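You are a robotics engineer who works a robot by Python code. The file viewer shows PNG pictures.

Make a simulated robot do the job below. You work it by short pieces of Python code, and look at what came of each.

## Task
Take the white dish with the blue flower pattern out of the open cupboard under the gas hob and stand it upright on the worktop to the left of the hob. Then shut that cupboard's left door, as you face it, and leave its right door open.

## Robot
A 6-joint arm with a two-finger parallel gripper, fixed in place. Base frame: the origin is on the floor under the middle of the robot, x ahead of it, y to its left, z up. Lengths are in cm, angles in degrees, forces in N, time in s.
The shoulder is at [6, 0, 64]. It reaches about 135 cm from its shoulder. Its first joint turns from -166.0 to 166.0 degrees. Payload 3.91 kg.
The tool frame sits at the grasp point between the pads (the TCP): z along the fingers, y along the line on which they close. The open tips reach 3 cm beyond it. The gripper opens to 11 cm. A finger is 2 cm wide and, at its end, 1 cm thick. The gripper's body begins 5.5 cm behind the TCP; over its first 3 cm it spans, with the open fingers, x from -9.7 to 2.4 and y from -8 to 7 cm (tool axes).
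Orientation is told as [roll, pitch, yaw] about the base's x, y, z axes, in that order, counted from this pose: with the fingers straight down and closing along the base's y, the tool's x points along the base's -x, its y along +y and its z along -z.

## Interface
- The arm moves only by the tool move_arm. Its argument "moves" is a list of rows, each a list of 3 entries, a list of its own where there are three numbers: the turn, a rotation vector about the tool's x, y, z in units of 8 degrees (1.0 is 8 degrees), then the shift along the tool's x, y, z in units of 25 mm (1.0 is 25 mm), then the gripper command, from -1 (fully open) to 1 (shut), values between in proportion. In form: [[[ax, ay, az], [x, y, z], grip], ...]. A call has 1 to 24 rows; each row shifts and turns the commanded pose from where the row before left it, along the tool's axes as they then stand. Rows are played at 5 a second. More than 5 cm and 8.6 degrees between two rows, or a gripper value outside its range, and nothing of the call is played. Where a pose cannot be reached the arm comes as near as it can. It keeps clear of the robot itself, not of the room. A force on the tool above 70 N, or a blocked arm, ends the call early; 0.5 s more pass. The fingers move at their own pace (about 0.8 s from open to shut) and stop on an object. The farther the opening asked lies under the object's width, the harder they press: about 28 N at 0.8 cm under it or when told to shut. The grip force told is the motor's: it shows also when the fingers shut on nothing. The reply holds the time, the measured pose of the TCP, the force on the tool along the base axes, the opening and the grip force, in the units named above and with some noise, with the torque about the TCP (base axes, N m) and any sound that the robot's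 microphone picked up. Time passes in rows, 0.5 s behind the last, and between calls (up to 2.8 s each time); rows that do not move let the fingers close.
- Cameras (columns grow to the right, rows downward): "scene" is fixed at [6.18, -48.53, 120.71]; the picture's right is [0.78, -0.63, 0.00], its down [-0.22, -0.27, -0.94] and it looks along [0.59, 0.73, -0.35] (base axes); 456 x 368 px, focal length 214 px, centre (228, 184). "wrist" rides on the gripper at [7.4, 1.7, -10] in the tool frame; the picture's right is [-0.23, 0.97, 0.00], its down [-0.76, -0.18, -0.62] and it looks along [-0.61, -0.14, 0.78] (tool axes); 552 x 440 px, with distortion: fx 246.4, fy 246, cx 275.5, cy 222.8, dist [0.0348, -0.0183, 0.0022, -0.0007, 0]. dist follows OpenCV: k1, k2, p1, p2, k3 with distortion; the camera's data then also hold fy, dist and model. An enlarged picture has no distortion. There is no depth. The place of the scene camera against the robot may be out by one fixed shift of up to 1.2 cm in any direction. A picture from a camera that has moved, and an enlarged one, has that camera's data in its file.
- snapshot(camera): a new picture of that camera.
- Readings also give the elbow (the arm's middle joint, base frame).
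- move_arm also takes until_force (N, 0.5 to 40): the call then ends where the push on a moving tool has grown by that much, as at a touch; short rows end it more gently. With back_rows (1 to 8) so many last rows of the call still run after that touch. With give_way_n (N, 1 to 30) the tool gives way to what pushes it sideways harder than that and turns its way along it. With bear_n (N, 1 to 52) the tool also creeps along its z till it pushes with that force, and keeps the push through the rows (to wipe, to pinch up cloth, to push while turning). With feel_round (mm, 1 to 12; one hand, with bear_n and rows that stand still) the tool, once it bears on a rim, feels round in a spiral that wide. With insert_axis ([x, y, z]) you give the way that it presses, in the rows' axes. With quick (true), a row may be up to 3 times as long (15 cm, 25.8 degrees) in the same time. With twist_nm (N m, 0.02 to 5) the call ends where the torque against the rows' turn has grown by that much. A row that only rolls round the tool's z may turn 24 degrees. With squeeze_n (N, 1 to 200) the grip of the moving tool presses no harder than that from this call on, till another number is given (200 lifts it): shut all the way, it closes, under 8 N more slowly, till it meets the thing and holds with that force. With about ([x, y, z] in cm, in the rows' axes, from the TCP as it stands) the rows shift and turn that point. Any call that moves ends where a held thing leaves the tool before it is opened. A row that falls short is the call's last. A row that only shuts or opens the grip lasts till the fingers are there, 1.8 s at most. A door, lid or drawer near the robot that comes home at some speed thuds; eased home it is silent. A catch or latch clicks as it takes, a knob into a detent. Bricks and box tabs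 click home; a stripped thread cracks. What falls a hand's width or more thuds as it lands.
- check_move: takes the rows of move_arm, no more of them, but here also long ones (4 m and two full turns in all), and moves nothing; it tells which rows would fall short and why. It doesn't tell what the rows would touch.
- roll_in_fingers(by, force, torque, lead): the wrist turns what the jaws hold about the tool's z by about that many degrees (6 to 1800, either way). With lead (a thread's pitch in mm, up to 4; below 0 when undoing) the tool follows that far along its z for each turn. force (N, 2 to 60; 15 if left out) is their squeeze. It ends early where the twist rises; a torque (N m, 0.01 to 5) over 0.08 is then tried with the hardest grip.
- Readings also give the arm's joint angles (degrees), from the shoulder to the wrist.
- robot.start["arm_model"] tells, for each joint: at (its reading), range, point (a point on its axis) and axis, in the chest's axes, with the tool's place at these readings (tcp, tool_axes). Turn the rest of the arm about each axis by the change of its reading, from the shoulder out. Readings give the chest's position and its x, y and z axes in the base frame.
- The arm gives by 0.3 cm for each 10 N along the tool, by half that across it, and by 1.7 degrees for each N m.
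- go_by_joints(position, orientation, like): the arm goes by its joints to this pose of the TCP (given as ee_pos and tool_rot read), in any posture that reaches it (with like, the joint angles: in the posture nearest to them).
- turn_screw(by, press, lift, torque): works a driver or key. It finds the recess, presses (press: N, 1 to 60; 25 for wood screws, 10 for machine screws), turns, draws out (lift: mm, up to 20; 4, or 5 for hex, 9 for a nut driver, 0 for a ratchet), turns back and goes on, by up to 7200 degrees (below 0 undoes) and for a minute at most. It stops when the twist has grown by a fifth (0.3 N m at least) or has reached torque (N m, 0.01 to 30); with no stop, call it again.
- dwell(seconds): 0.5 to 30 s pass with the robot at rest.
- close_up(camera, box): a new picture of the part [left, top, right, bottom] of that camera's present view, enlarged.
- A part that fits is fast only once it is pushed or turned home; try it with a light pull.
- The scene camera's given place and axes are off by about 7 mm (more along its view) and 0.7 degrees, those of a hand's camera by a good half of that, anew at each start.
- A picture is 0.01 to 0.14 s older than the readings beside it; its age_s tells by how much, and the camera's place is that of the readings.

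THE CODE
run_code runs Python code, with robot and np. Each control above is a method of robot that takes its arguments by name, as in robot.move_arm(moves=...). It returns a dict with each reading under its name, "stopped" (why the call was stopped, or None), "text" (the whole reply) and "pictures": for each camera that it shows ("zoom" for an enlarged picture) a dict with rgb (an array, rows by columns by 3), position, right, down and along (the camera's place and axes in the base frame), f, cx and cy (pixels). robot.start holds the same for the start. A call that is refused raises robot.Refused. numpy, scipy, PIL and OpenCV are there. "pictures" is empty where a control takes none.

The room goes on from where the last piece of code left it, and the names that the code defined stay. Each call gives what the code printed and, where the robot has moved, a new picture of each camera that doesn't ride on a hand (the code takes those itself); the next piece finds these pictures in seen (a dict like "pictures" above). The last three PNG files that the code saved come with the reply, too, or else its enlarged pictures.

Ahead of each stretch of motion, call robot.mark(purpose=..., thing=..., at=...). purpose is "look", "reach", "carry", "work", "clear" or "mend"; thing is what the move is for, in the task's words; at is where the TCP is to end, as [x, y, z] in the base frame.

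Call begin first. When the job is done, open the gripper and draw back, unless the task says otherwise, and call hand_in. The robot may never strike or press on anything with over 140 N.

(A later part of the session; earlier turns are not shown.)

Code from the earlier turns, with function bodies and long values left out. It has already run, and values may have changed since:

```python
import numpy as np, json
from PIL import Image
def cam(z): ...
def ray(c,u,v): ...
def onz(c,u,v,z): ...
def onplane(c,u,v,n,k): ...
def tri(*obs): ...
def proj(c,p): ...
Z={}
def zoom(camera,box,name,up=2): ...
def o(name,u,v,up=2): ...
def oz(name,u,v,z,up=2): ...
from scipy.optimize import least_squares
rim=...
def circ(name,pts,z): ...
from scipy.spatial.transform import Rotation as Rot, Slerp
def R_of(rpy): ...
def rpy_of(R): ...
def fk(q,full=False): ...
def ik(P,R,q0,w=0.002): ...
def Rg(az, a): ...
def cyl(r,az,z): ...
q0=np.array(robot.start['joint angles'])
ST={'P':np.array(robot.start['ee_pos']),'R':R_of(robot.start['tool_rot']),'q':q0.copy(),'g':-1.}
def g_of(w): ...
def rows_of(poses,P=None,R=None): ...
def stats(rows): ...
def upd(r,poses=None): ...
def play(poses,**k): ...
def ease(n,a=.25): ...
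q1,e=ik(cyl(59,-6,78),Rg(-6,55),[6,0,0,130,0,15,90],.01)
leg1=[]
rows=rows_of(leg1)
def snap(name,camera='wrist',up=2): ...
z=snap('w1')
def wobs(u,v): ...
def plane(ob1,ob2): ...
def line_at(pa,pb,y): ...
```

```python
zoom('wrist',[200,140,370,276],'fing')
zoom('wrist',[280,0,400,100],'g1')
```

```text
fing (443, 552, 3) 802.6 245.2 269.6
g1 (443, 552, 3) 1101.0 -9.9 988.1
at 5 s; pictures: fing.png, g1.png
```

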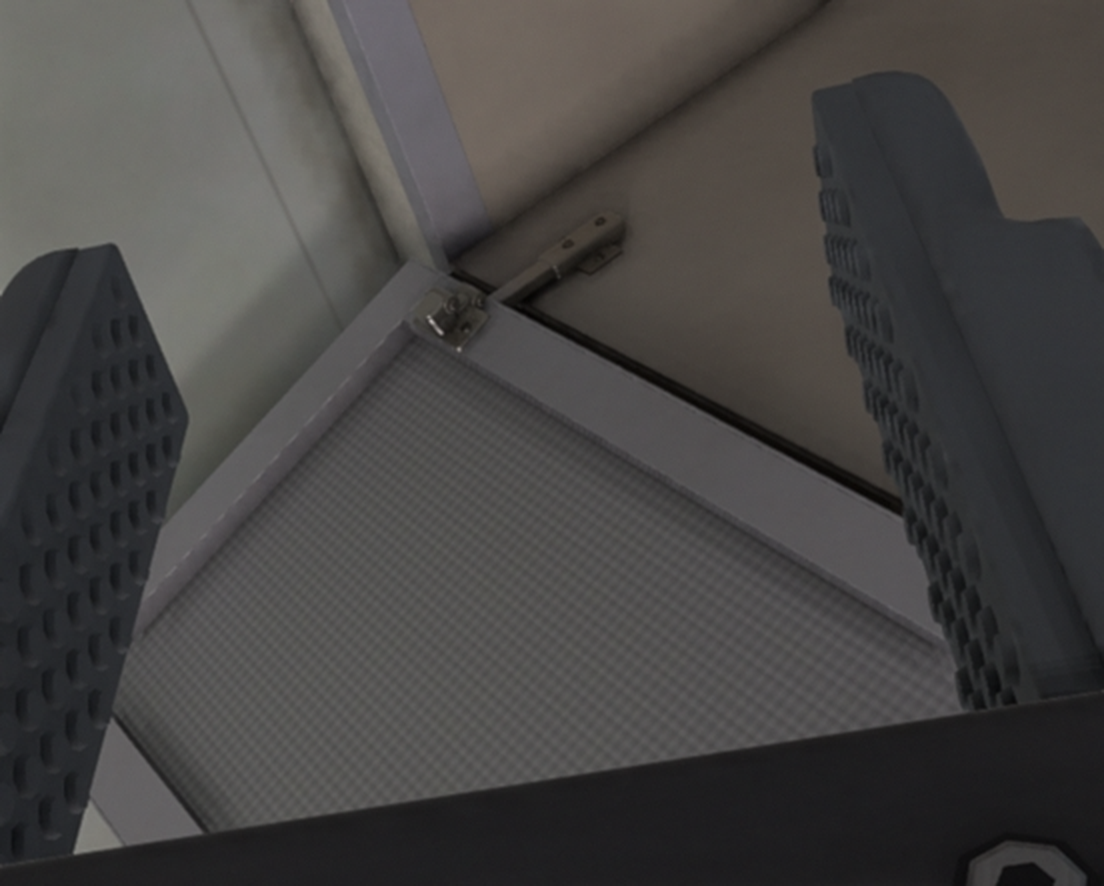

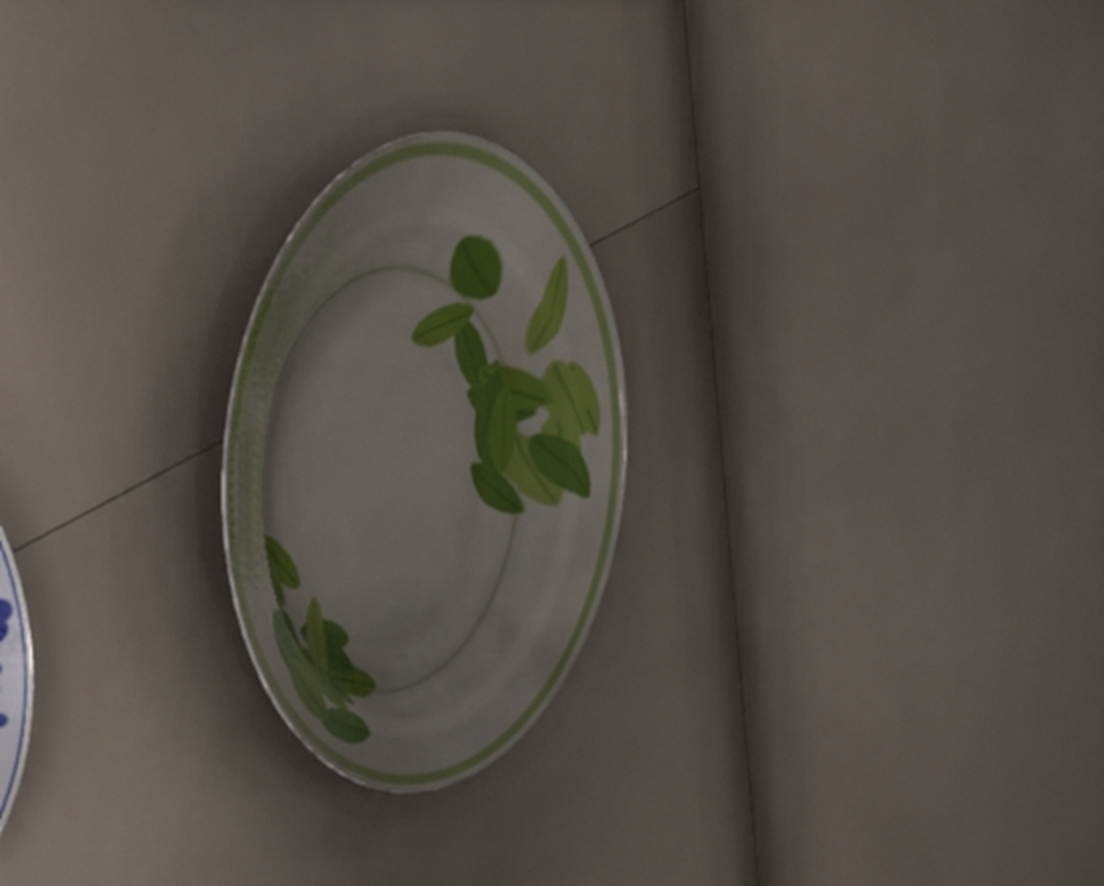

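```python
WRIST={'wl','wr','d1','fing','g1','w1'}
def corr(name,x):
    c=dict(Z[name]);k=x[6:12] if name in WRIST else x[:6]
    Rc=np.array([c['right'],c['down'],c['along']]).T
    Rn=Rc@Rot.from_rotvec(np.radians(k[3:])).as_matrix()
    c['position']=np.array(c['position'])+Rc@k[:3];c['right'],c['down'],c['along']=Rn.T;return c
OBS={
 'c':[('dish',440,437),('d1',491,465)],
 'f0':[('dish',297,331),('d1',379,259)],
 'f1':[('dish',390,267),('d1',580,194)],
 'f2':[('dish',540,326),('d1',721,396)],
 'f3':[('dish',609,457),('d1',677,641),('wl',241,625)],
 'f4':[('d1',498,713),('wl',217,572)],
 's1':[('dish',433,378),('d1',532,365)],
 's2':[('dish',506,480),('d1',536,567)],
 'seam':[('rdoor',268,175),('g1',698,188)],
 'leaf':[('rdoor',201,215),('g1',476,266)],
 'lti':[('ldoor',202,168),('wl',252,581)],'lto':[('ldoor',187,159),('wl',298,573)],
 'lbi':[('ldoor',199,675),('wl',452,91)],'lbo':[('ldoor',187,665),('wl',476,86)],
 'rk1':[('rdoor',668,620),('wr',171,545)],'rk2':[('rdoor',648,391),('wr',345,647)],
 'dot':[('dish',193,658),('d1',2,427)],
 'dot2':[('ldoor',51,613),('wl',600,161)],'dot3':[('ldoor',124,497),('wl',899,105)],
}
FIX=[('hand',398,679,np.array([34.18,43.34+5.5,104.68])),('hand',509,726,np.array([34.18,43.34-5.9,104.68]))]
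def ba(OBS,extra=None,verbose=True):
    names=list(OBS);P0=np.array([tri(*[o(*a) for a in OBS[n]])[0] for n in names])
    def f(x):
        C={n:corr(n,x) for n in Z if any(a[0]==n for v in OBS.values() for a in v) or n=='hand'}
        P=dict(zip(names,x[12:].reshape(-1,3)));res=[x[:3]/.8,x[3:6]/.5,x[6:9]/.3,x[9:12]/.3]
        for n in names:
            for a in OBS[n]:
                c=C[a[0]];res.append((proj(c,P[n])-np.array(o(*a)[1:]))/c['f']/.002)
        for nm,u,v,p in FIX: res.append((proj(C[nm],p)-np.array(o(nm,u,v)[1:]))/C[nm]['f']/.003)
        res.append((P['lti']-P['lbi'])[:2]/.2);res.append((P['lto']-P['lbo'])[:2]/.2)
        res.append([(P['rk1'][2]-P['rk2'][2])/.15,(P['f1'][2]-P['f2'][2])/.2,(P['f1'][2]-P['f3'][2])/.2])
        res.append([P[n][2]/.3 for n in names if n.startswith('dot')])
        if extra: res.append(extra(P,C))
        return np.concatenate([np.ravel(a) for a in res])
    s=least_squares(f,np.r_[np.zeros(12),P0.ravel()],loss='soft_l1');x=s.x
    P=dict(zip(names,x[12:].reshape(-1,3)))
    if verbose:
        print('cams',x[:12],'cost',s.cost)
        for n in names: print(n,P[n],[np.round((proj(corr(a[0],x),P[n])-np.array(o(*a)[1:]))/Z[a[0]]['f']*1000,1) for a in OBS[n]])
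    return x[:12],P
X,PT=ba(OBS)
```

```text
cams [ 0.45 -0.65 -1.05  0.24  0.18 -0.68  0.12  0.21  0.1   0.04 -0.04 -0.07] cost 92.81904875335107
c [100.89 -13.02  11.6 ] [array([ 0.1, -0. ]), array([-0., -0.])]
f0 [98.22 -6.75 14.38] [array([-0.1,  0. ]), array([0., 0.])]
f1 [105.02  -7.5   14.32] [array([-0.3, -0. ]), array([0.2, 0.1])]
f2 [107.71 -13.78  14.32] [array([-0.1, -0.1]), array([0. , 0.1])]
f3 [103.68 -19.26  14.34] [array([0.4, 0.1]), array([ 0.1, -0.5]), array([-0.6, -0.7])]
f4 [ 96.81 -18.48  14.54] [array([ 0.1, -0.1]), array([-0.2, -0.2])]
s1 [103.29 -11.17  11.7 ] [array([-0.6,  0.3]), array([0.4, 0. ])]
s2 [101.19 -16.09  11.68] [array([-0.1,  0.1]), array([0.1, 0. ])]
seam [147.93 -13.06  10.98] [array([ 0.8, -1.1]), array([-0.7, -0. ])]
leaf [134.26 -11.64  12.5 ] [array([ 0.4, -0.5]), array([-0.4, -0. ])]
lti [58.81 18.22 72.01] [array([-0.7,  0.7]), array([0.4, 0.8])]
lto [58.85 20.29 71.96] [array([0.1, 0.6]), array([0. , 0.5])]
lbi [58.86 18.28 11.35] [array([-0.9,  0.5]), array([-0.8,  0.6])]
lbo [58.91 20.26 10.94] [array([-0. , -0.4]), array([-0.1, -0.9])]
rk1 [ 69.63 -51.31  61.74] [array([ 0. , -0.1]), array([-0.2,  0. ])]
rk2 [ 82.58 -47.89  61.76] [array([0. , 0.1]), array([ 0.2, -0.1])]
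dot [91.1  -7.93 -0.08] [array([-0. , -0.8]), array([-0.1,  0.4])]
dot2 [69.95 27.48  3.06] [array([153.7,   2.7]), array([ 5.8, -1.4])]
dot3 [72.28 52.78 -0.09] [array([-1.8, -0.3]), array([-0.6,  0.9])]
at 5 s; pictures: none, as the robot has not moved
```

```python
del OBS['dot2']
OBS.update({'a1':[('dish',450,280),('d1',651,256)],'a2':[('dish',499,298),('d1',697,322)],'a3':[('dish',516,295),('d1',722,336)],
 'a4':[('dish',351,270),('d1',519,176)],'a5':[('dish',357,253),('d1',547,157)],'a6':[('dish',596,366),('d1',749,506)],'a7':[('dish',578,356),('d1',738,472)],'a8':[('dish',589,502),('d1',611,696)]})
X,PT=ba(OBS)
def oc(name,u,v,up=2): return (corr(name,X),(u+.5)/up-.5,(v+.5)/up-.5)
rim1=[(303,430),(320,305),(375,200),(450,137),(540,113),(640,143),(720,225),(768,318),(790,460),(775,575),(735,665),(660,745),(560,773),(487,763),(400,700),(330,580)]
def rimfit(views):
    def f(q): return np.concatenate([[np.linalg.norm(onz(*oc(n,u,v),q[2])[:2]-q[:2])-q[3] for u,v in pts] for n,pts in views])
    s=least_squares(f,[100,-13,15,8]);return s.x,np.abs(s.fun).max()
RIM=rimfit([('dish',rim),('d1',rim1)]);print(RIM)
for n in PT:
    if n[0] in 'afc' or n in('s1','s2'): print(n,round(np.linalg.norm(PT[n][:2]-PT['c'][:2]),2),round(PT[n][2],2))
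print('sill front',onz(*oc('d1',70,0),11),onz(*oc('d1',423,885),11),'back',onz(*oc('d1',202,0),11),onz(*oc('d1',527,885),11))
print('neigh door top',onz(*oc('top',147,366),72),onz(*oc('top',650,587),72),'hinge',onz(*oc('ldoor',452,70),72),onz(*oc('ldoor',438,62),72))
print('neigh bottom wrist',onz(*oc('wl',601,435),11.1),onz(*oc('wl',1100,337),11.1))
for z in (75,76,77,78,79,80): print(z,'lower',onz(*oc('ldoor',470,50),z),onz(*oc('w1',1007,2),z),onz(*oc('w1',916,460),z),'upper',onz(*oc('top',500,425),z),onz(*oc('w1',1098,60),z))
```

```text
cams [ 0.31 -0.84 -0.69  0.17  0.17 -0.65  0.01  0.21  0.09  0.03 -0.1  -0.05] cost 3.6913069885780248
c [100.47 -12.87  12.05] [array([ 0.1, -0.1]), array([-0.1, -0. ])]
f0 [97.81 -6.64 14.84] [array([ 0.1, -0. ]), array([-0.1, -0. ])]
f1 [104.54  -7.39  14.81] [array([-0.3, -0.2]), array([0.1, 0.1])]
f2 [107.21 -13.62  14.79] [array([-0.1, -0.2]), array([0. , 0.1])]
f3 [103.2  -19.08  14.83] [array([ 0.4, -0.1]), array([ 0.2, -0.1]), array([ 0.2, -1.2])]
f4 [ 96.15 -18.15  15.5 ] [array([-0.,  0.]), array([0., 0.])]
s1 [102.85 -11.03  12.16] [array([-0.6,  0.3]), array([0.4, 0. ])]
s2 [100.77 -15.92  12.11] [array([-0.1,  0. ]), array([0.1, 0. ])]
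seam [147.12 -12.94  11.46] [array([ 0.7, -1. ]), array([-0.7, -0. ])]
leaf [133.56 -11.52  12.97] [array([ 0.4, -0.4]), array([-0.3, -0. ])]
lti [58.6  18.19 72.25] [array([-0.7,  0.7]), array([0.3, 0.7])]
lto [58.64 20.25 72.2 ] [array([0.2, 0.5]), array([-0.1,  0.4])]
lbi [58.64 18.24 11.9 ] [array([-0.6,  0.3]), array([-0.6,  0.4])]
lbo [58.68 20.2  11.49] [array([ 0.3, -0.6]), array([ 0.1, -1.1])]
rk1 [ 69.27 -50.93  62.13] [array([-0. , -0.1]), array([-0.1,  0.1])]
rk2 [ 82.13 -47.53  62.15] [array([ 0.1, -0. ]), array([ 0.1, -0.2])]
dot [90.91 -7.8   0.05] [array([0.5, 0.3]), array([-0.2, -0.3])]
dot3 [72.2  52.64  0.03] [array([-0.6,  0.7]), array([0.2, 0.7])]
a1 [106.35  -9.56  14.6 ] [array([-0.1,  0.1]), array([0.1, 0. ])]
a2 [107.19 -11.59  14.69] [array([-0.1,  0.1]), array([0.1, 0. ])]
a3 [107.64 -12.15  15.08] [array([-0.,  0.]), array([0., 0.])]
a4 [102.79  -6.35  14.87] [array([-0.3,  0.1]), array([0.2, 0. ])]
a5 [103.55  -6.19  15.32] [array([ 0.1, -0.1]), array([-0.1, -0. ])]
a6 [106.73 -16.55  15.34] [array([ 0.2, -0.1]), array([-0.1, -0. ])]
a7 [106.93 -15.64  14.97] [array([ 0.2, -0.1]), array([-0.1, -0. ])]
a8 [100.4  -19.55  14.75] [array([-0.1,  0.1]), array([0.1, 0. ])]
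(array([100.49, -12.9 ,  16.16,   8.16]), np.float64(0.14174934269610695))
c 0.0 12.05
f0 6.78 14.84
f1 6.83 14.81
f2 6.78 14.79
f3 6.78 14.83
f4 6.82 15.5
s1 3.01 12.16
s2 3.06 12.11
a1 6.75 14.6
a2 6.84 14.69
a3 7.2 15.08
a4 6.92 14.87
a5 7.35 15.32
a6 7.26 15.34
a7 7.03 14.97
a8 6.68 14.75
sill front [93.78  1.04 11.  ] [ 93.71 -22.78  11.  ] back [97.36 -0.07 11.  ] [ 97.19 -24.46  11.  ]
neigh door top [89.92 84.14 72.  ] [90.4  20.69 72.  ] hinge [91.8  18.52 72.  ] [92.16 20.73 72.  ]
neigh bottom wrist [92.16 20.9  11.1 ] [92.26 66.3  11.1 ]
75 lower [91.81 16.48 75.  ] [93.39 -4.85 75.  ] [ 94.16 -34.76  75.  ] upper [99.42 45.25 75.  ] [107.54 -11.15  75.  ]
76 lower [89.98 15.08 76.  ] [90.77 -4.35 76.  ] [ 91.48 -31.86  76.  ] upper [97.42 43.23 76.  ] [103.78 -10.15  76.  ]
77 lower [88.14 13.68 77.  ] [88.15 -3.86 77.  ] [ 88.8  -28.96  77.  ] upper [95.43 41.22 77.  ] [100.03  -9.15  77.  ]
78 lower [86.31 12.28 78.  ] [85.53 -3.36 78.  ] [ 86.12 -26.06  78.  ] upper [93.43 39.2  78.  ] [96.27 -8.15 78.  ]
79 lower [84.48 10.88 79.  ] [82.91 -2.87 79.  ] [ 83.44 -23.16  79.  ] upper [91.44 37.18 79.  ] [92.51 -7.15 79.  ]
80 lower [82.65  9.48 80.  ] [80.3  -2.38 80.  ] [ 80.76 -20.26  80.  ] upper [89.45 35.17 80.  ] [88.76 -6.15 80.  ]
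at 5 s; pictures: none, as the robot has not moved
```

```python
cx_,cy_,zr,Rr=RIM[0]
AZ=np.degrees(np.arctan2(cy_,cx_-6));rc=np.hypot(cx_-6,cy_);A=46.
print(AZ,rc)
def bez(C,s):
    C=np.array(C,float)
    while len(C)>1: C=C[:-1]*(1-s)+C[1:]*s
    return C[0]
def curve(C,n,a=.2,wt=None):
    ss=np.linspace(0,1,801);pts=np.array([bez(C,s) for s in ss]);m=pts if wt is None else wt(pts)
    L=np.r_[0,np.cumsum(np.linalg.norm(np.diff(m,axis=0),axis=1))]
    return [bez(C,np.interp(e*L[-1],L,ss)) for e in ease(n,a)]
ca,sa=np.cos(np.radians(A)),np.sin(np.radians(A))
rg,zg=rc-Rr,zr
pre=[rg-10*ca,AZ,zg+10*sa,A]
C=[[59,-6,78,55],[60,AZ,60,52],[pre[0]-14*ca,AZ,pre[2]+14*sa,A],pre]
pts=curve(C,17,wt=lambda p:p[:,[0,2]])
leg2=[(cyl(r,az,z),Rg(az,a),g_of(6-2*(i+1)/len(pts))) for i,(r,az,z,a) in enumerate(pts)]
q=ST['q'].copy()
for p,r,g in leg2:
    q,e=ik(p,r,q,.02);print(p,q,round(e,2),fk(q,True)[2][3])
rows=rows_of(leg2);stats(rows);print(robot.check_move(moves=rows)['text'])
```

```text
-7.773248599582263 95.36298467336644
[64.74 -6.29 76.78] [  6.15  -3.35   0.   131.1    0.08  17.04  89.89] 0.0 [  7.16  -0.09 123.37]
[64.95 -6.53 74.37] [  6.36  -1.63   0.   132.46   0.1   13.54  89.87] 0.0 [  8.93  -0.29 123.31]
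[65.42 -6.87 70.79] [  6.63   1.33   0.   134.13   0.15   8.26  89.82] 0.0 [ 11.98  -0.66 123.08]
[66.14 -7.22 66.77] [  6.87   5.19   0.   135.49   0.35   2.3   89.62] 0.0 [ 15.92  -1.16 122.54]
[67.03 -7.55 62.78] [  7.07   9.48   0.   136.29  -0.14  -3.54  90.12] 0.01 [ 20.23  -1.73 121.63]
[68.07 -7.86 58.84] [  7.25  14.09   0.   136.54  -0.14  -9.15  90.11] 0.0 [ 24.78  -2.35 120.29]
[69.24 -8.17 54.92] [  7.39  18.91   0.   136.24  -0.09 -14.42  90.06] 0.0 [ 29.41  -3.   118.5 ]
[70.54 -8.46 51.06] [  7.5   23.82   0.   135.41  -0.06 -19.23  90.03] 0.0 [ 33.95  -3.65 116.28]
[71.96 -8.76 47.23] [  7.59  28.74   0.   134.06  -0.05 -23.52  90.02] 0.0 [ 38.29  -4.27 113.67]
[73.5  -9.05 43.45] [  7.66  33.58   0.   132.23  -0.04 -27.22  90.01] 0.0 [ 42.33  -4.85 110.75]
[75.17 -9.34 39.73] [  7.71  38.3    0.   129.93  -0.04 -30.29  90.01] 0.0 [ 46.02  -5.39 107.57]
[76.98 -9.63 36.07] [  7.75  42.84   0.   127.19  -0.03 -32.68  90.  ] 0.0 [ 49.32  -5.86 104.24]
[78.94 -9.93 32.49] [  7.78  47.19   0.   124.01  -0.03 -34.39  90.  ] 0.0 [ 52.22  -6.28 100.81]
[ 81.09 -10.24  29.02] [  7.79  51.33   0.   120.39  -0.03 -35.35  90.  ] 0.0 [54.74 -6.64 97.35]
[ 83.17 -10.53  26.09] [  7.8   54.78   0.   116.82  -0.03 -35.5   90.  ] 0.0 [56.64 -6.9  94.32]
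[ 84.7  -10.74  24.24] [  7.8   56.97   0.   114.21  -0.03 -35.18  90.  ] 0.0 [57.76 -7.05 92.35]
[ 85.51 -10.85  23.35] [  7.8   58.03   0.   112.83  -0.03 -34.87  90.  ] 0.0 [58.27 -7.12 91.38]
17 rows; max turn 0.8, max step 4.1
every row is in reach
at 5 s; pictures: scene
```

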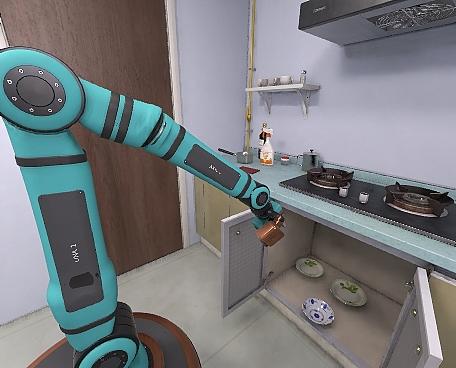

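```python
robot.mark(purpose='reach',thing='white dish with the blue flower pattern',at=[float(x) for x in leg2[-1][0]])
r=play(leg2)
z=snap('w2');WRIST.add('w2');print(proj(corr('w2',X),PT['c'])*2,proj(corr('w2',X),PT['f2'])*2)
```

```text
17 rows; max turn 0.8, max step 4.1
time: 9.4
ee_pos: [85.49, -11.05, 23.55]
tool_rot: [44.0, 0.3, -97.7]
wrist_force: [0.5, 0.3, 0.7]
wrist_torque: [0.01, -0.03, 0.01]
grip_width: 4.02
grip_force: 0.0
joint angles: [8.1, 57.3, 0.0, 113.4, -0.8, -35.1, 90.6]
elbow: [57.88, -7.3, 92.27]
joints allow a turn about the tool's z of: [80.0, -260.0]
chest position: [6.42, -0.14, 63.79]
chest axes: [[1.0, 0.0, -0.0057], [0.0, 1.0, 0.0007], [0.0057, -0.0007, 1.0]]
[602.27 205.64] [718.57 159.76]
at 9 s; pictures: scene, w2.png
```

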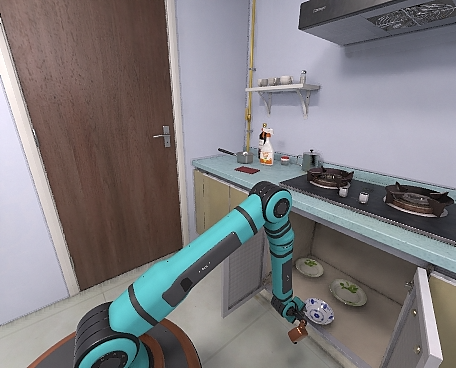

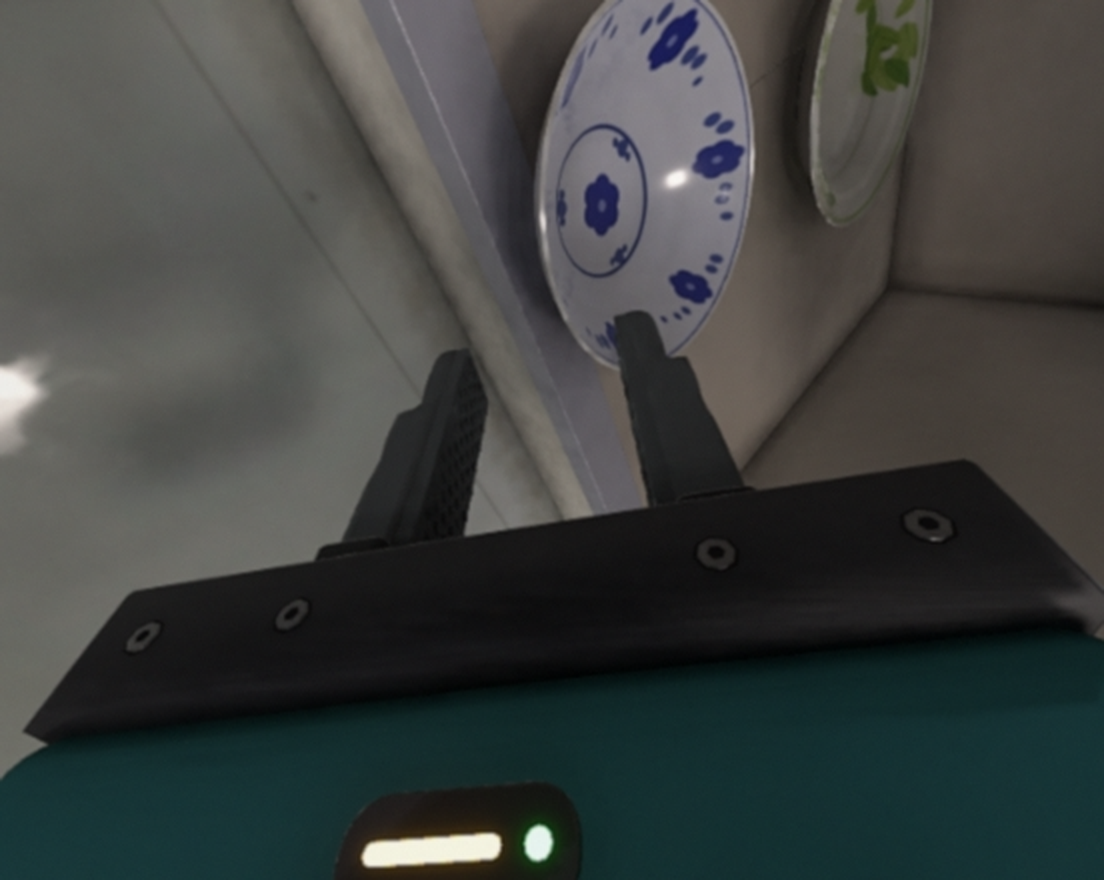

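```python
zoom('wrist',[215,0,435,190],'d2');WRIST.add('d2')
for n in ['c','f1','f2','f3','s1','s2','a1','a2','a3','a4','a6','a8']: print(n,proj(corr('d2',X),PT[n])*2+.5)
zoom('scene',[266,280,350,348],'h2')
```

```text
d2 (443, 552, 3) 578.0 161.3 519.7
c [442.94 478.38]
f1 [606.62  96.72]
f2 [713.07 373.08]
f3 [651.51 667.84]
s1 [491.73 346.14]
s2 [484.04 595.52]
a1 [663.6 190.8]
a2 [699.16 279.46]
a3 [727.67 296.21]
a4 [545.48  62.33]
a6 [734.26 503.58]
a8 [588.67 744.45]
h2 (368, 456, 3) 1159.5 -204.9 -519.5
at 9 s; pictures: d2.png, h2.png
```

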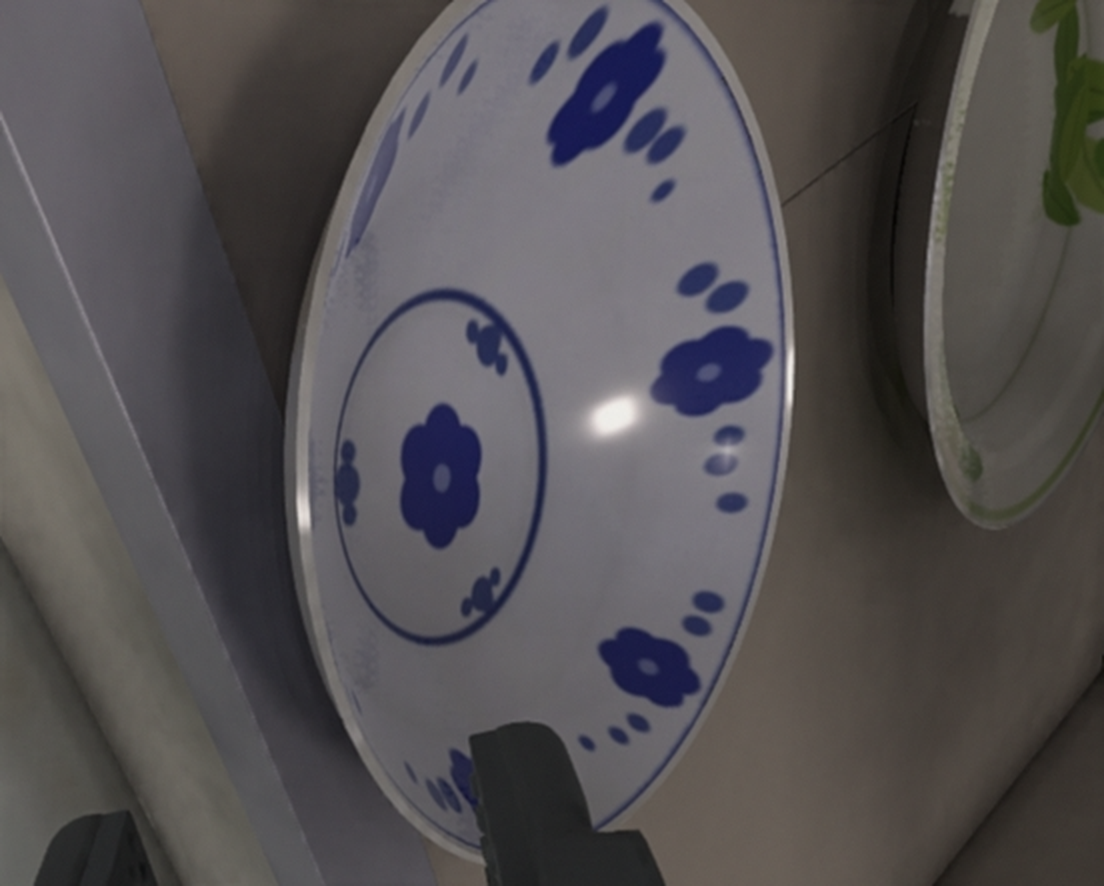

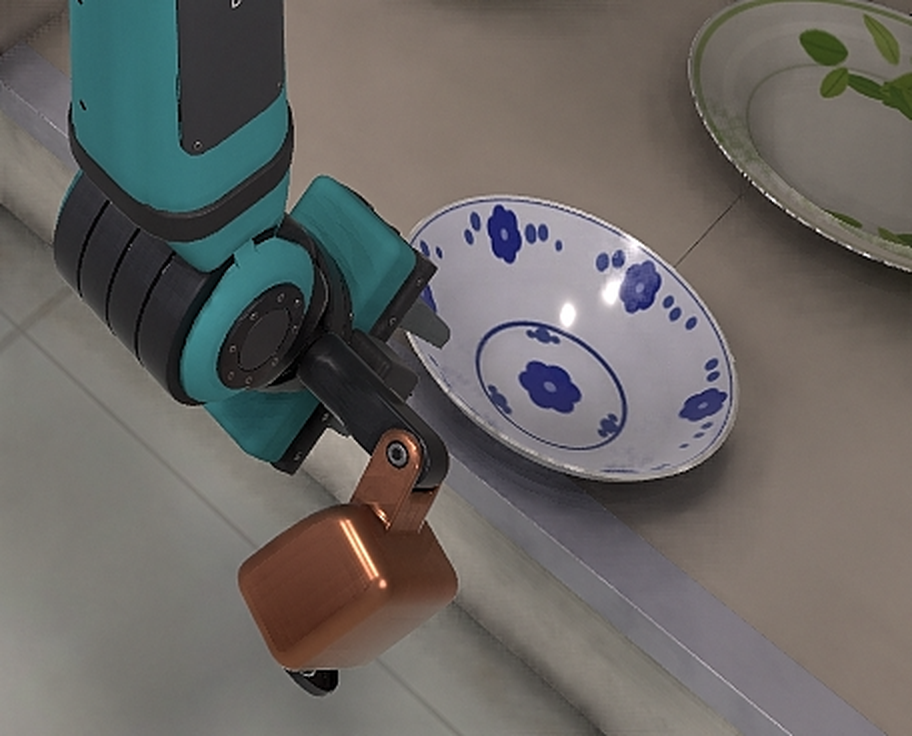

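```python
for n,uv in dict(c=(442,478),f1=(603,96),f2=(708,372),f3=(648,666),s1=(488,345),s2=(482,595),a1=(662,190),a2=(697,279),a3=(727,297),a4=(543,62),a6=(731,502),a8=(587,743)).items(): OBS[n].append(('d2',*uv))
OBS['dot'].append(('w2',311,197))
X,PT=ba(OBS)
rim2=[(286,450),(300,320),(345,180),(400,70),(690,15),(745,100),(780,200),(795,360),(783,510),(745,640),(690,742),(620,820),(440,842),(380,790),(330,700),(297,580)]
RIM=rimfit([('dish',rim),('d1',rim1),('d2',rim2)]);print(RIM)
for n in PT:
    if n[0] in 'afc' or n in('s1','s2'): print(n,round(np.linalg.norm(PT[n][:2]-PT['c'][:2]),2),round(PT[n][2],2))
# finger tip corners as seen, in tool axes
Pm,Rm=np.array(r['ee_pos']),R_of(r['tool_rot'])
for uv in [(470,735),(129,812)]:
    oo,d=ray(*oc('d2',*uv));oo=Rm.T@(oo-Pm);d=Rm.T@d;print(oo+d*(3-oo[2])/d[2])
```

```text
cams [ 0.34 -0.88 -0.7   0.15  0.15 -0.65  0.07  0.22  0.12  0.05 -0.12 -0.09] cost 4.0489595274938734
c [100.49 -12.87  12.05] [array([ 0.1, -0.3]), array([0. , 0.1]), array([-0.1, -0. ])]
f0 [97.84 -6.64 14.78] [array([ 0.1, -0.1]), array([-0.1, -0. ])]
f1 [104.63  -7.39  14.69] [array([-0.1, -0. ]), array([0.3, 0. ]), array([-0.1, -0. ])]
f2 [107.28 -13.62  14.65] [array([-0.1,  0.1]), array([-0.3,  0. ]), array([ 0.2, -0. ])]
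f3 [103.27 -19.08  14.72] [array([0.5, 0.1]), array([ 0.1, -0.3]), array([ 0.4, -1.2]), array([0.1, 0.1])]
f4 [ 96.21 -18.17  15.41] [array([-0.,  0.]), array([0., 0.])]
s1 [102.91 -11.03  12.04] [array([-0.5,  0.5]), array([ 0.2, -0.1]), array([0.1, 0. ])]
s2 [100.8  -15.92  12.07] [array([-0.1,  0. ]), array([0. , 0.1]), array([ 0., -0.])]
seam [147.23 -12.92  11.35] [array([ 0.7, -0.9]), array([-0.6, -0. ])]
leaf [133.64 -11.5   12.88] [array([ 0.3, -0.4]), array([-0.3, -0. ])]
lti [58.62 18.22 72.22] [array([-0.7,  0.7]), array([0.2, 0.7])]
lto [58.66 20.28 72.18] [array([0.1, 0.5]), array([-0.2,  0.4])]
lbi [58.65 18.25 11.84] [array([-0.6,  0.3]), array([-0.4,  0.4])]
lbo [58.69 20.21 11.43] [array([ 0.3, -0.6]), array([ 0.3, -1. ])]
rk1 [ 69.33 -50.95  62.1 ] [array([ 0. , -0.1]), array([-0.1, -0.1])]
rk2 [ 82.2  -47.55  62.11] [array([ 0.1, -0.1]), array([ 0.1, -0.3])]
dot [90.88 -7.76  0.01] [array([0. , 0.1]), array([-0.9, -0.6]), array([0.3, 0.2])]
dot3 [72.16 52.64  0.02] [array([-0.8,  0.7]), array([0.2, 0.7])]
a1 [106.37  -9.55  14.57] [array([-0.1, -0.1]), array([0.1, 0.1]), array([-0.,  0.])]
a2 [107.22 -11.6   14.64] [array([-0.1,  0. ]), array([0.1, 0.1]), array([-0., -0.])]
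a3 [107.63 -12.17  15.09] [array([-0. , -0.1]), array([0. , 0.5]), array([-0. , -0.2])]
a4 [102.82  -6.36  14.83] [array([-0.2,  0.1]), array([0.2, 0.2]), array([-0., -0.])]
a5 [103.59  -6.19  15.26] [array([ 0.1, -0.1]), array([-0.1, -0. ])]
a6 [106.81 -16.55  15.24] [array([ 0.2, -0. ]), array([-0.2, -0.2]), array([0. , 0.1])]
a7 [106.98 -15.64  14.91] [array([ 0.2, -0.1]), array([-0.1, -0. ])]
a8 [100.45 -19.55  14.7 ] [array([-0.1, -0.1]), array([ 0.2, -0.1]), array([-0.1,  0.1])]
(array([100.53, -12.91,  16.1 ,   8.16]), np.float64(0.16786979608105845))
c 0.0 12.05
f0 6.77 14.78
f1 6.87 14.69
f2 6.84 14.65
f3 6.81 14.72
f4 6.81 15.41
s1 3.05 12.04
s2 3.07 12.07
a1 6.76 14.57
a2 6.85 14.64
a3 7.18 15.09
a4 6.92 14.83
a5 7.37 15.26
a6 7.31 15.24
a7 7.06 14.91
a8 6.67 14.7
[1.02 2.11 3.  ]
[ 0.98 -2.19  3.  ]
at 9 s; pictures: none, as the robot has not moved
```

```python
ST['P'],ST['R']=np.array(r['ee_pos']),R_of(r['tool_rot'])
cx_,cy_,zr,Rr=RIM[0]
AZ=np.degrees(np.arctan2(cy_,cx_-6));rc=np.hypot(cx_-6,cy_);A=49.5
Pg=cyl(rc-8.05,AZ,15.92);RG=Rg(AZ,A);print(Pg)
sl=Slerp([0,1],Rot.from_matrix([ST['R'],RG]))
C=[ST['P'],Pg-RG[:,2]*6,Pg]
pts=curve(C,7,a=.3)
leg3=[(p,sl(min(1,(i+1)/4)).as_matrix(),g_of(max(2.8,4-.4*(i+1)))) for i,p in enumerate(pts)]
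leg3+=[(Pg,RG,g_of(2.8)),(Pg,RG,1.),(Pg,RG,1.),(Pg,RG,1.)]
robot.mark(purpose='reach',thing='white dish with the blue flower pattern',at=[float(x) for x in Pg])
r=play(leg3)
z=snap('w3');WRIST.add('w3')
zoom('scene',[266,280,350,348],'h3')
```

```text
[ 92.55 -11.82  15.92]
11 rows; max turn 0.9, max step 1.9
time: 12.2
ee_pos: [92.58, -11.76, 15.97]
tool_rot: [40.5, -0.3, -98.0]
wrist_force: [2.5, -1.5, 1.7]
mean force: [1.07, -0.14, 0.6]
wrist_torque: [0.04, -0.08, -0.04]
grip_width: 0.33
grip_force: 28.4
joint angles: [7.7, 65.8, 0.0, 100.0, 0.8, -26.6, 89.3]
elbow: [61.16, -7.53, 84.21]
joints allow a turn about the tool's z of: [80.0, -260.0]
chest position: [6.44, -0.15, 63.79]
chest axes: [[1.0, 0.0, -0.006], [0.0, 1.0, 0.0007], [0.006, -0.0007, 1.0]]
h3 (368, 456, 3) 1159.5 -204.9 -519.5
at 12 s; pictures: scene, w3.png, h3.png
```

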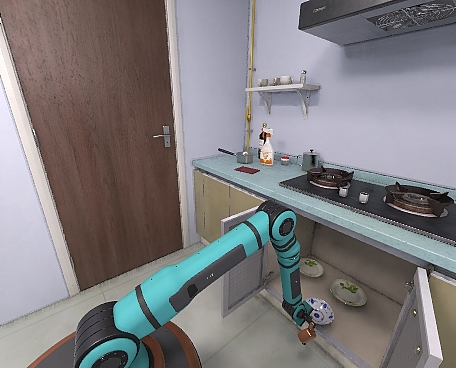

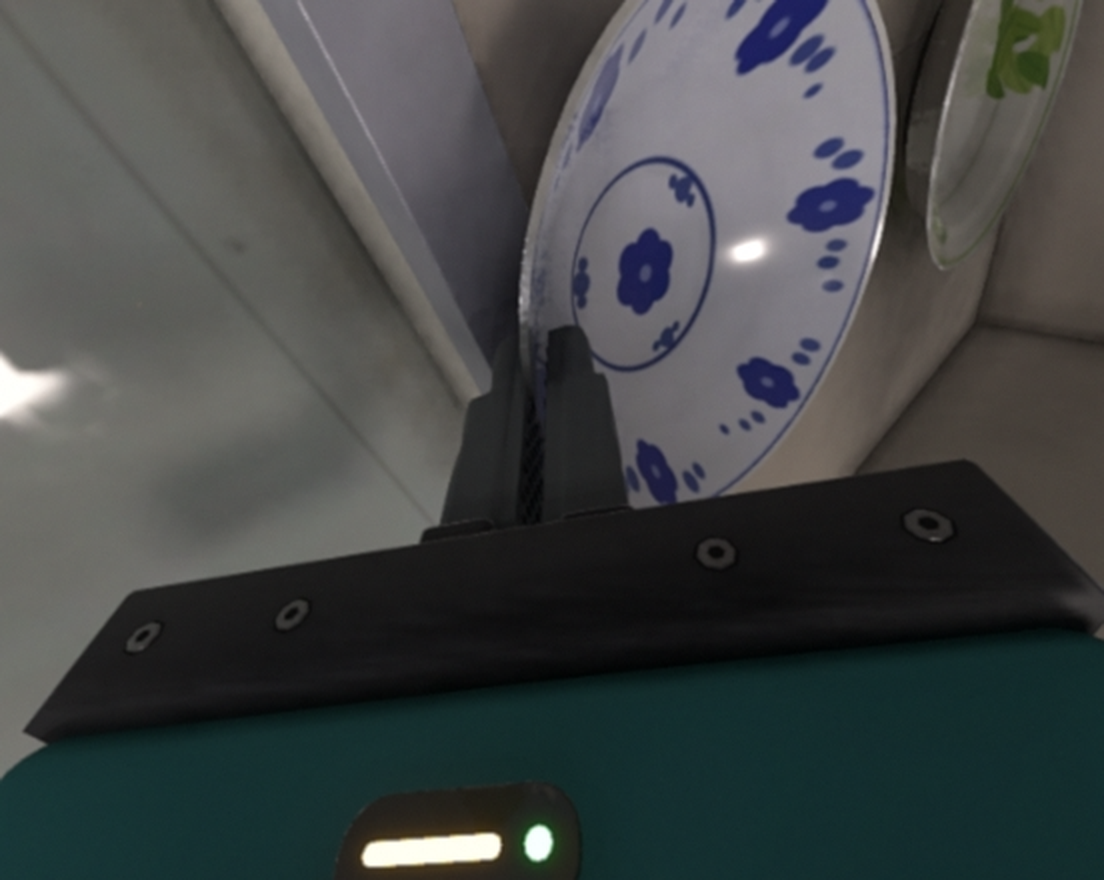

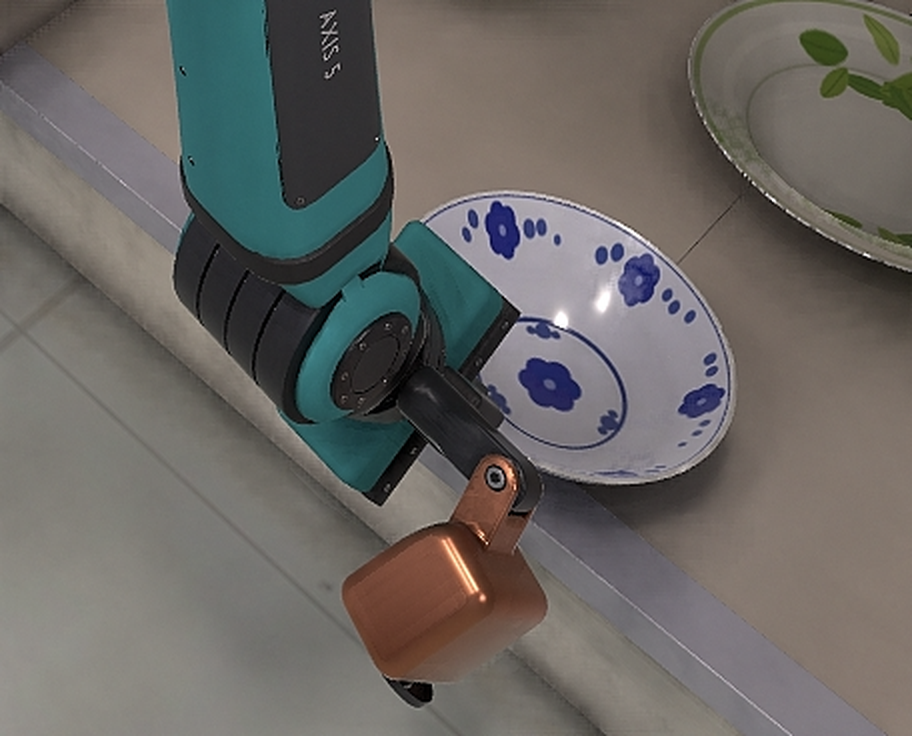

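```python
for zt in (79,80,81):
    print(zt,'hob corner',onz(*oc('top',745,452),zt),'hob left edge',onz(*oc('top',910,380),zt+1.3))
    print('  pad',[onz(*oc('top',*uv),zt) for uv in [(393,329),(530,361),(594,336)]])
    print('  edge',[onz(*oc('top',*uv),zt) for uv in [(58,256),(500,425),(910,590)]],'spray',onz(*oc('top',660,291),zt),'jar',onz(*oc('top',790,290),zt),'pan',onz(*oc('top',475,277),zt))
# the dish in the tool frame
def dishpose(name,uvs):
    names=list(uvs);M=np.array([PT[n] for n in names]);c=corr(name,X);c0=PT['c']
    f=lambda x:np.concatenate([proj(c,c0+x[:3]+Rot.from_rotvec(np.radians(x[3:])).apply(m-c0))*2+.5-np.array(uvs[n]) for n,m in zip(names,M)])
    s=least_squares(f,np.zeros(6));return s.x,np.abs(s.fun).max()
print(dishpose('w3',dict(c=(645,272),f1=(780,27),f2=(828,206),f3=(768,382),s1=(682,188),s2=(667,338),a1=(813,90),a2=(829,148),a3=(847,158),a6=(833,286),a8=(725,429))))
zoom('scene',[236,140,336,220],'spot')
```

```text
79 hob corner [101.61  22.23  79.  ] hob left edge [122.47  22.63  80.3 ]
  pad [array([101.56,  61.5 ,  79.  ]), array([104.66,  47.33,  79.  ]), array([114.46,  49.22,  79.  ])]
  edge [array([ 91.04, 102.47,  79.  ]), array([91.42, 37.17, 79.  ]), array([90.61,  1.15, 79.  ])] spray [130.94  56.    79.  ] jar [141.56  48.66  79.  ] pan [120.06  70.62  79.  ]
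80 hob corner [99.38 20.56 80.  ] hob left edge [119.67  20.9   81.3 ]
  pad [array([99.33, 58.92, 80.  ]), array([102.36,  45.08,  80.  ]), array([111.93,  46.92,  80.  ])]
  edge [array([89.06, 98.93, 80.  ]), array([89.43, 35.15, 80.  ]), array([88.64, -0.02, 80.  ])] spray [128.03  53.55  80.  ] jar [138.4   46.38  80.  ] pan [117.4   67.82  80.  ]
81 hob corner [97.15 18.9  81.  ] hob left edge [116.87  19.17  82.3 ]
  pad [array([97.1 , 56.33, 81.  ]), array([100.06,  42.82,  81.  ]), array([109.4 ,  44.62,  81.  ])]
  edge [array([87.08, 95.39, 81.  ]), array([87.44, 33.14, 81.  ]), array([86.66, -1.2 , 81.  ])] spray [125.11  51.09  81.  ] jar [135.23  44.09  81.  ] pan [114.74  65.03  81.  ]
(array([-0.06,  0.05,  0.17, -0.64, -3.8 , -0.23]), np.float64(1.538186808406408))
spot (368, 456, 3) 977.0 -36.5 202.2
at 12 s; pictures: spot.png
```

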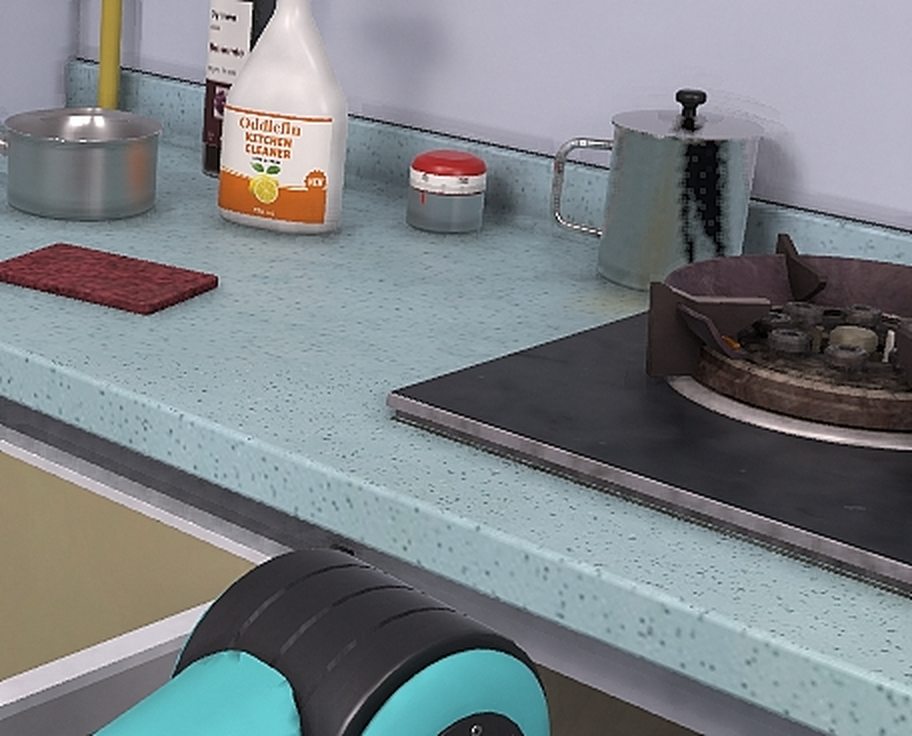

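```python
from scipy.interpolate import CubicSpline
def spline(W,n,wt,a=.2):
    W=np.array(W,float);m=wt(W);t=np.r_[0,np.cumsum(np.linalg.norm(np.diff(m,axis=0),axis=1))];cs=CubicSpline(t,W,bc_type='natural')
    ss=np.linspace(0,t[-1],1500);m=wt(cs(ss));L=np.r_[0,np.cumsum(np.linalg.norm(np.diff(m,axis=0),axis=1))]
    return [cs(np.interp(e*L[-1],L,ss)) for e in ease(n,a)]
wcyl=lambda W:np.array([cyl(*w[:3]) for w in W])
rg=rc-8.05
W=[[rg,AZ,15.92,49.5],[rg-.8,AZ,19,50],[rg-5,AZ,26,51],[71,AZ,42,52],[62.5,-7,60,52],[60.5,-5,75,52],[62,0,87,52]]
pts=spline(W,24,wcyl,.2)
leg4=[(cyl(r_,az,z_),Rg(az,a),1.) for r_,az,z_,a in pts]
q=ST['q'].copy()
for p,R_,g in leg4:
    q,e=ik(p,R_,q,.02);print(p,'far rim x %.1f'%(p[0]+16.3),q,round(e,2))
rows=rows_of(leg4);stats(rows);print(robot.check_move(moves=rows)['text'])
```

```text
[ 92.34 -11.79  16.89] far rim x 108.6 [  7.79  65.41   0.   100.26  -0.03 -26.02  90.  ] 0.0
[ 91.88 -11.73  18.62] far rim x 108.2 [  7.8   63.65   0.   101.72  -0.03 -25.44  90.01] 0.0
[ 90.88 -11.59  21.02] far rim x 107.2 [  7.79  61.09   0.   104.12  -0.03 -24.91  90.01] 0.0
[ 89.1  -11.34  23.92] far rim x 105.4 [  7.79  57.81   0.   107.61  -0.03 -24.69  90.01] 0.0
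[ 86.82 -11.04  27.04] far rim x 103.1 [  7.8   54.14   0.   111.62  -0.03 -24.65  90.01] 0.0
[ 84.52 -10.75  30.15] far rim x 100.8 [  7.82  50.43   0.   115.47  -0.04 -24.48  90.01] 0.0
[ 82.25 -10.47  33.28] far rim x 98.5 [  7.84  46.65   0.   119.1   -0.04 -24.1   90.01] 0.0
[ 80.01 -10.17  36.44] far rim x 96.3 [  7.85  42.77   0.   122.51  -0.04 -23.45  90.01] 0.0
[77.85 -9.85 39.64] far rim x 94.2 [  7.83  38.77   0.   125.65  -0.04 -22.48  90.02] 0.0
[75.79 -9.51 42.91] far rim x 92.1 [  7.78  34.62   0.   128.49  -0.05 -21.11  90.02] 0.0
[73.85 -9.13 46.24] far rim x 90.1 [  7.69  30.33   0.   130.99  -0.06 -19.28  90.03] 0.0
[72.05 -8.74 49.66] far rim x 88.4 [  7.57  25.9    0.   133.07  -0.07 -16.93  90.04] 0.0
[70.44 -8.34 53.16] far rim x 86.7 [  7.41  21.37   0.   134.67  -0.08 -14.01  90.05] 0.0
[69.05 -7.95 56.76] far rim x 85.4 [  7.22  16.82   0.   135.72  -0.11 -10.53  90.08] 0.0
[67.91 -7.57 60.45] far rim x 84.2 [  7.    12.36   0.   136.14  -0.18  -6.52  90.15] 0.0
[67.05 -7.19 64.21] far rim x 83.4 [  6.74   8.15   0.   135.92  -0.38  -2.09  90.35] 0.0
[66.49 -6.72 68.01] far rim x 82.8 [  6.36   4.33   0.   135.05   0.11   2.6   89.87] 0.01
[66.23 -6.06 71.83] far rim x 82.5 [  5.78   1.04   0.   133.57   0.18   7.37  89.79] 0.0
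[66.3  -5.1  75.58] far rim x 82.6 [  4.87  -1.61   0.   131.55   0.12  12.05  89.85] 0.0
[66.67 -3.79 79.21] far rim x 83.0 [  3.6   -3.57   0.   129.08   0.09  16.48  89.89] 0.0
[67.15 -2.41 82.28] far rim x 83.4 [  2.29  -4.81   0.   126.66   0.07  20.14  89.9 ] 0.0
[67.56 -1.27 84.58] far rim x 83.9 [  1.21  -5.52   0.   124.7    0.06  22.8   89.91] 0.0
[67.85 -0.45 86.14] far rim x 84.1 [  0.45  -5.91   0.   123.3    0.06  24.6   89.92] 0.0
[68. -0. 87.] far rim x 84.3 [  0.03  -6.1    0.   122.52   0.06  25.57  89.92] 0.0
24 rows; max turn 1.3, max step 3.9
would fall short: row 17, 18, 19, 20 (row 17: the arm can't take that pose from this posture; short by 2.4 cm and 0.0 degrees; another posture of the arm reaches the last pose)
at 12 s; pictures: scene
```

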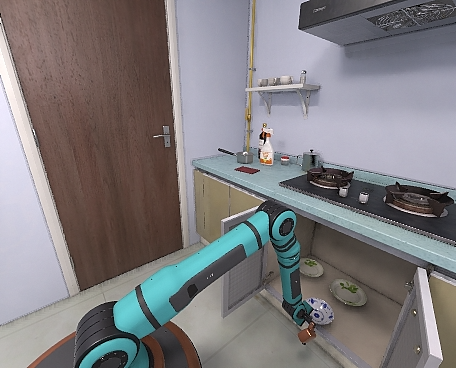

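```python
def mk4(dy): return [(cyl(r_,az,z_),Rg(az+dy*min(1,(i+1)/6),a),1.) for i,(r_,az,z_,a) in enumerate(pts)]
for dy in np.arange(-1,1.01,.125):
    print(round(dy,3),robot.check_move(moves=rows_of(mk4(dy)))['text'][:150])
```

```text
-1.0 would fall short: row 17, 18, 19, 20, 21 (row 17: the arm can't take that pose from this posture; short by 2.5 cm and 0.0 degrees; another posture of 
-0.875 would fall short: row 17, 18, 19, 20, 21, 22 (row 17: the arm can't take that pose from this posture; short by 2.5 cm and 0.0 degrees; another posture
-0.75 would fall short: row 17, 18, 19, 20, 21, 22, 23 (row 17: the arm can't take that pose from this posture; short by 2.5 cm and 0.0 degrees; another pos
-0.625 would fall short: row 17, 18, 19, 20, 21, 22, 23, 24 (row 17: the arm can't take that pose from this posture; short by 2.5 cm and 0.0 degrees; another
-0.5 would fall short: row 17, 18, 19, 20, 21, 22, 23, 24 (row 17: the arm can't take that pose from this posture; short by 2.7 cm and 0.0 degrees; another
-0.375 would fall short: row 17, 18, 19, 20, 21, 22, 23 (row 17: the arm can't take that pose from this posture; short by 2.7 cm and 0.0 degrees; another pos
-0.25 would fall short: row 17, 18, 19, 20, 21, 22, 23, 24 (row 17: the arm can't take that pose from this posture; short by 2.7 cm and 0.0 degrees; another
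-0.125 would fall short: row 17, 18 (row 17: the arm can't take that pose from this posture; short by 2.5 cm and 0.0 degrees; another posture of the arm reac
0.0 would fall short: row 17, 18, 19, 20 (row 17: the arm can't take that pose from this posture; short by 2.4 cm and 0.0 degrees; another posture of the 
0.125 every row is in reach
0.25 every row is in reach
0.375 every row is in reach
0.5 every row is in reach
0.625 every row is in reach
0.75 every row is in reach
0.875 every row is in reach
1.0 every row is in reach
at 12 s; pictures: scene
```

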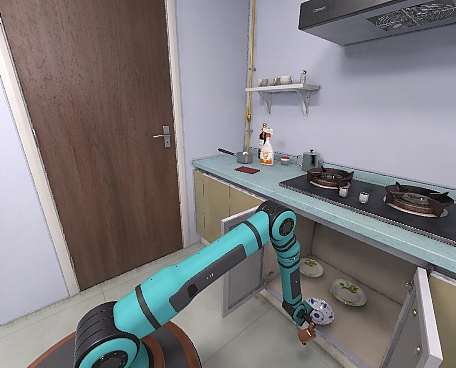

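```python
for dy in np.arange(1.125,2.6,.25):
    print(round(dy,3),robot.check_move(moves=rows_of(mk4(dy)))['text'][:150])
def apply_rows(rows,P,R):
    out=[]
    for a,b,g in rows:
        P=P+R@(np.array(b)*2.5);R=R@Rot.from_rotvec(np.radians(np.array(a)*8)).as_matrix();out.append((P,R,g))
    return out
Pf,Rf=fk(ST['q']);print(Pf,rpy_of(Rf),ST['P'],rpy_of(ST['R']))
for dy in (0,.25,.5,.75):
    q=ST['q'].copy();o5=[]
    for p,R_,g in apply_rows(rows_of(mk4(dy)),Pf,Rf):
        q,e=ik(p,R_,q,.002);o5.append(q[4])
    print(dy,np.array(o5[12:20]))
```

```text
1.125 every row is in reach
1.375 every row is in reach
1.625 would fall short: row 17, 18, 19 (row 17: the arm can't take that pose from this posture; short by 2.5 cm and 0.0 degrees; another posture of the arm 
1.875 would fall short: row 17, 18, 19, 20, 21 (row 17: the arm can't take that pose from this posture; short by 2.7 cm and 0.0 degrees; another posture of 
2.125 would fall short: row 17, 18, 19, 20, 21, 22, 23 (row 17: the arm can't take that pose from this posture; short by 2.7 cm and 0.0 degrees; another pos
2.375 would fall short: row 17, 18, 19, 20, 21, 22, 23 (row 17: joint 6 at its end (1 is at the shoulder); short by 1.7 cm and 1.0 degrees; another posture 
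[ 92.48 -11.8   16.57] [ 40.79  -0.26 -97.95] [ 92.55 -11.82  15.92] [ 40.5    0.   -97.78]
0 [  2.24   3.11   5.26  17.6  -12.27  -4.88  -3.14  -2.4 ]
0.25 [ 1.44  2.04  3.52 12.15 -8.53 -3.41 -2.22 -1.72]
0.5 [ 0.65  0.98  1.77  6.47 -4.7  -1.94 -1.31 -1.05]
0.75 [-0.15 -0.09  0.03  0.66 -0.84 -0.47 -0.39 -0.37]
at 12 s; pictures: scene
```

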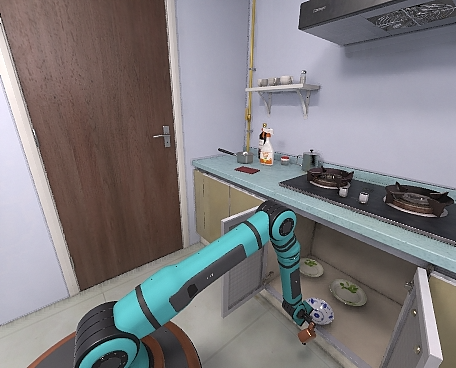

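```python
leg4=mk4(.77)
print(robot.check_move(moves=rows_of(leg4))['text'])
robot.mark(purpose='carry',thing='white dish with the blue flower pattern',at=[float(x) for x in leg4[-1][0]])
r=play(leg4)
z=snap('w4');WRIST.add('w4')
```

```text
every row is in reach
24 rows; max turn 1.3, max step 3.9
time: 17.5
ee_pos: [67.89, 0.34, 86.94]
tool_rot: [37.9, -0.3, -89.6]
wrist_force: [-0.8, 0.2, -2.1]
wrist_torque: [0.04, 0.22, -0.02]
grip_width: 0.33
grip_force: 27.9
joint angles: [-0.4, -6.3, 0.0, 122.6, -0.6, 25.8, 90.3]
elbow: [4.06, 0.12, 123.34]
joints allow a turn about the tool's z of: [80.0, -260.0]
chest position: [6.29, 0.01, 63.85]
chest axes: [[1.0, 0.0, -0.0026], [0.0, 1.0, 0.0], [0.0026, 0.0, 1.0]]
at 18 s; pictures: scene, w4.png
```

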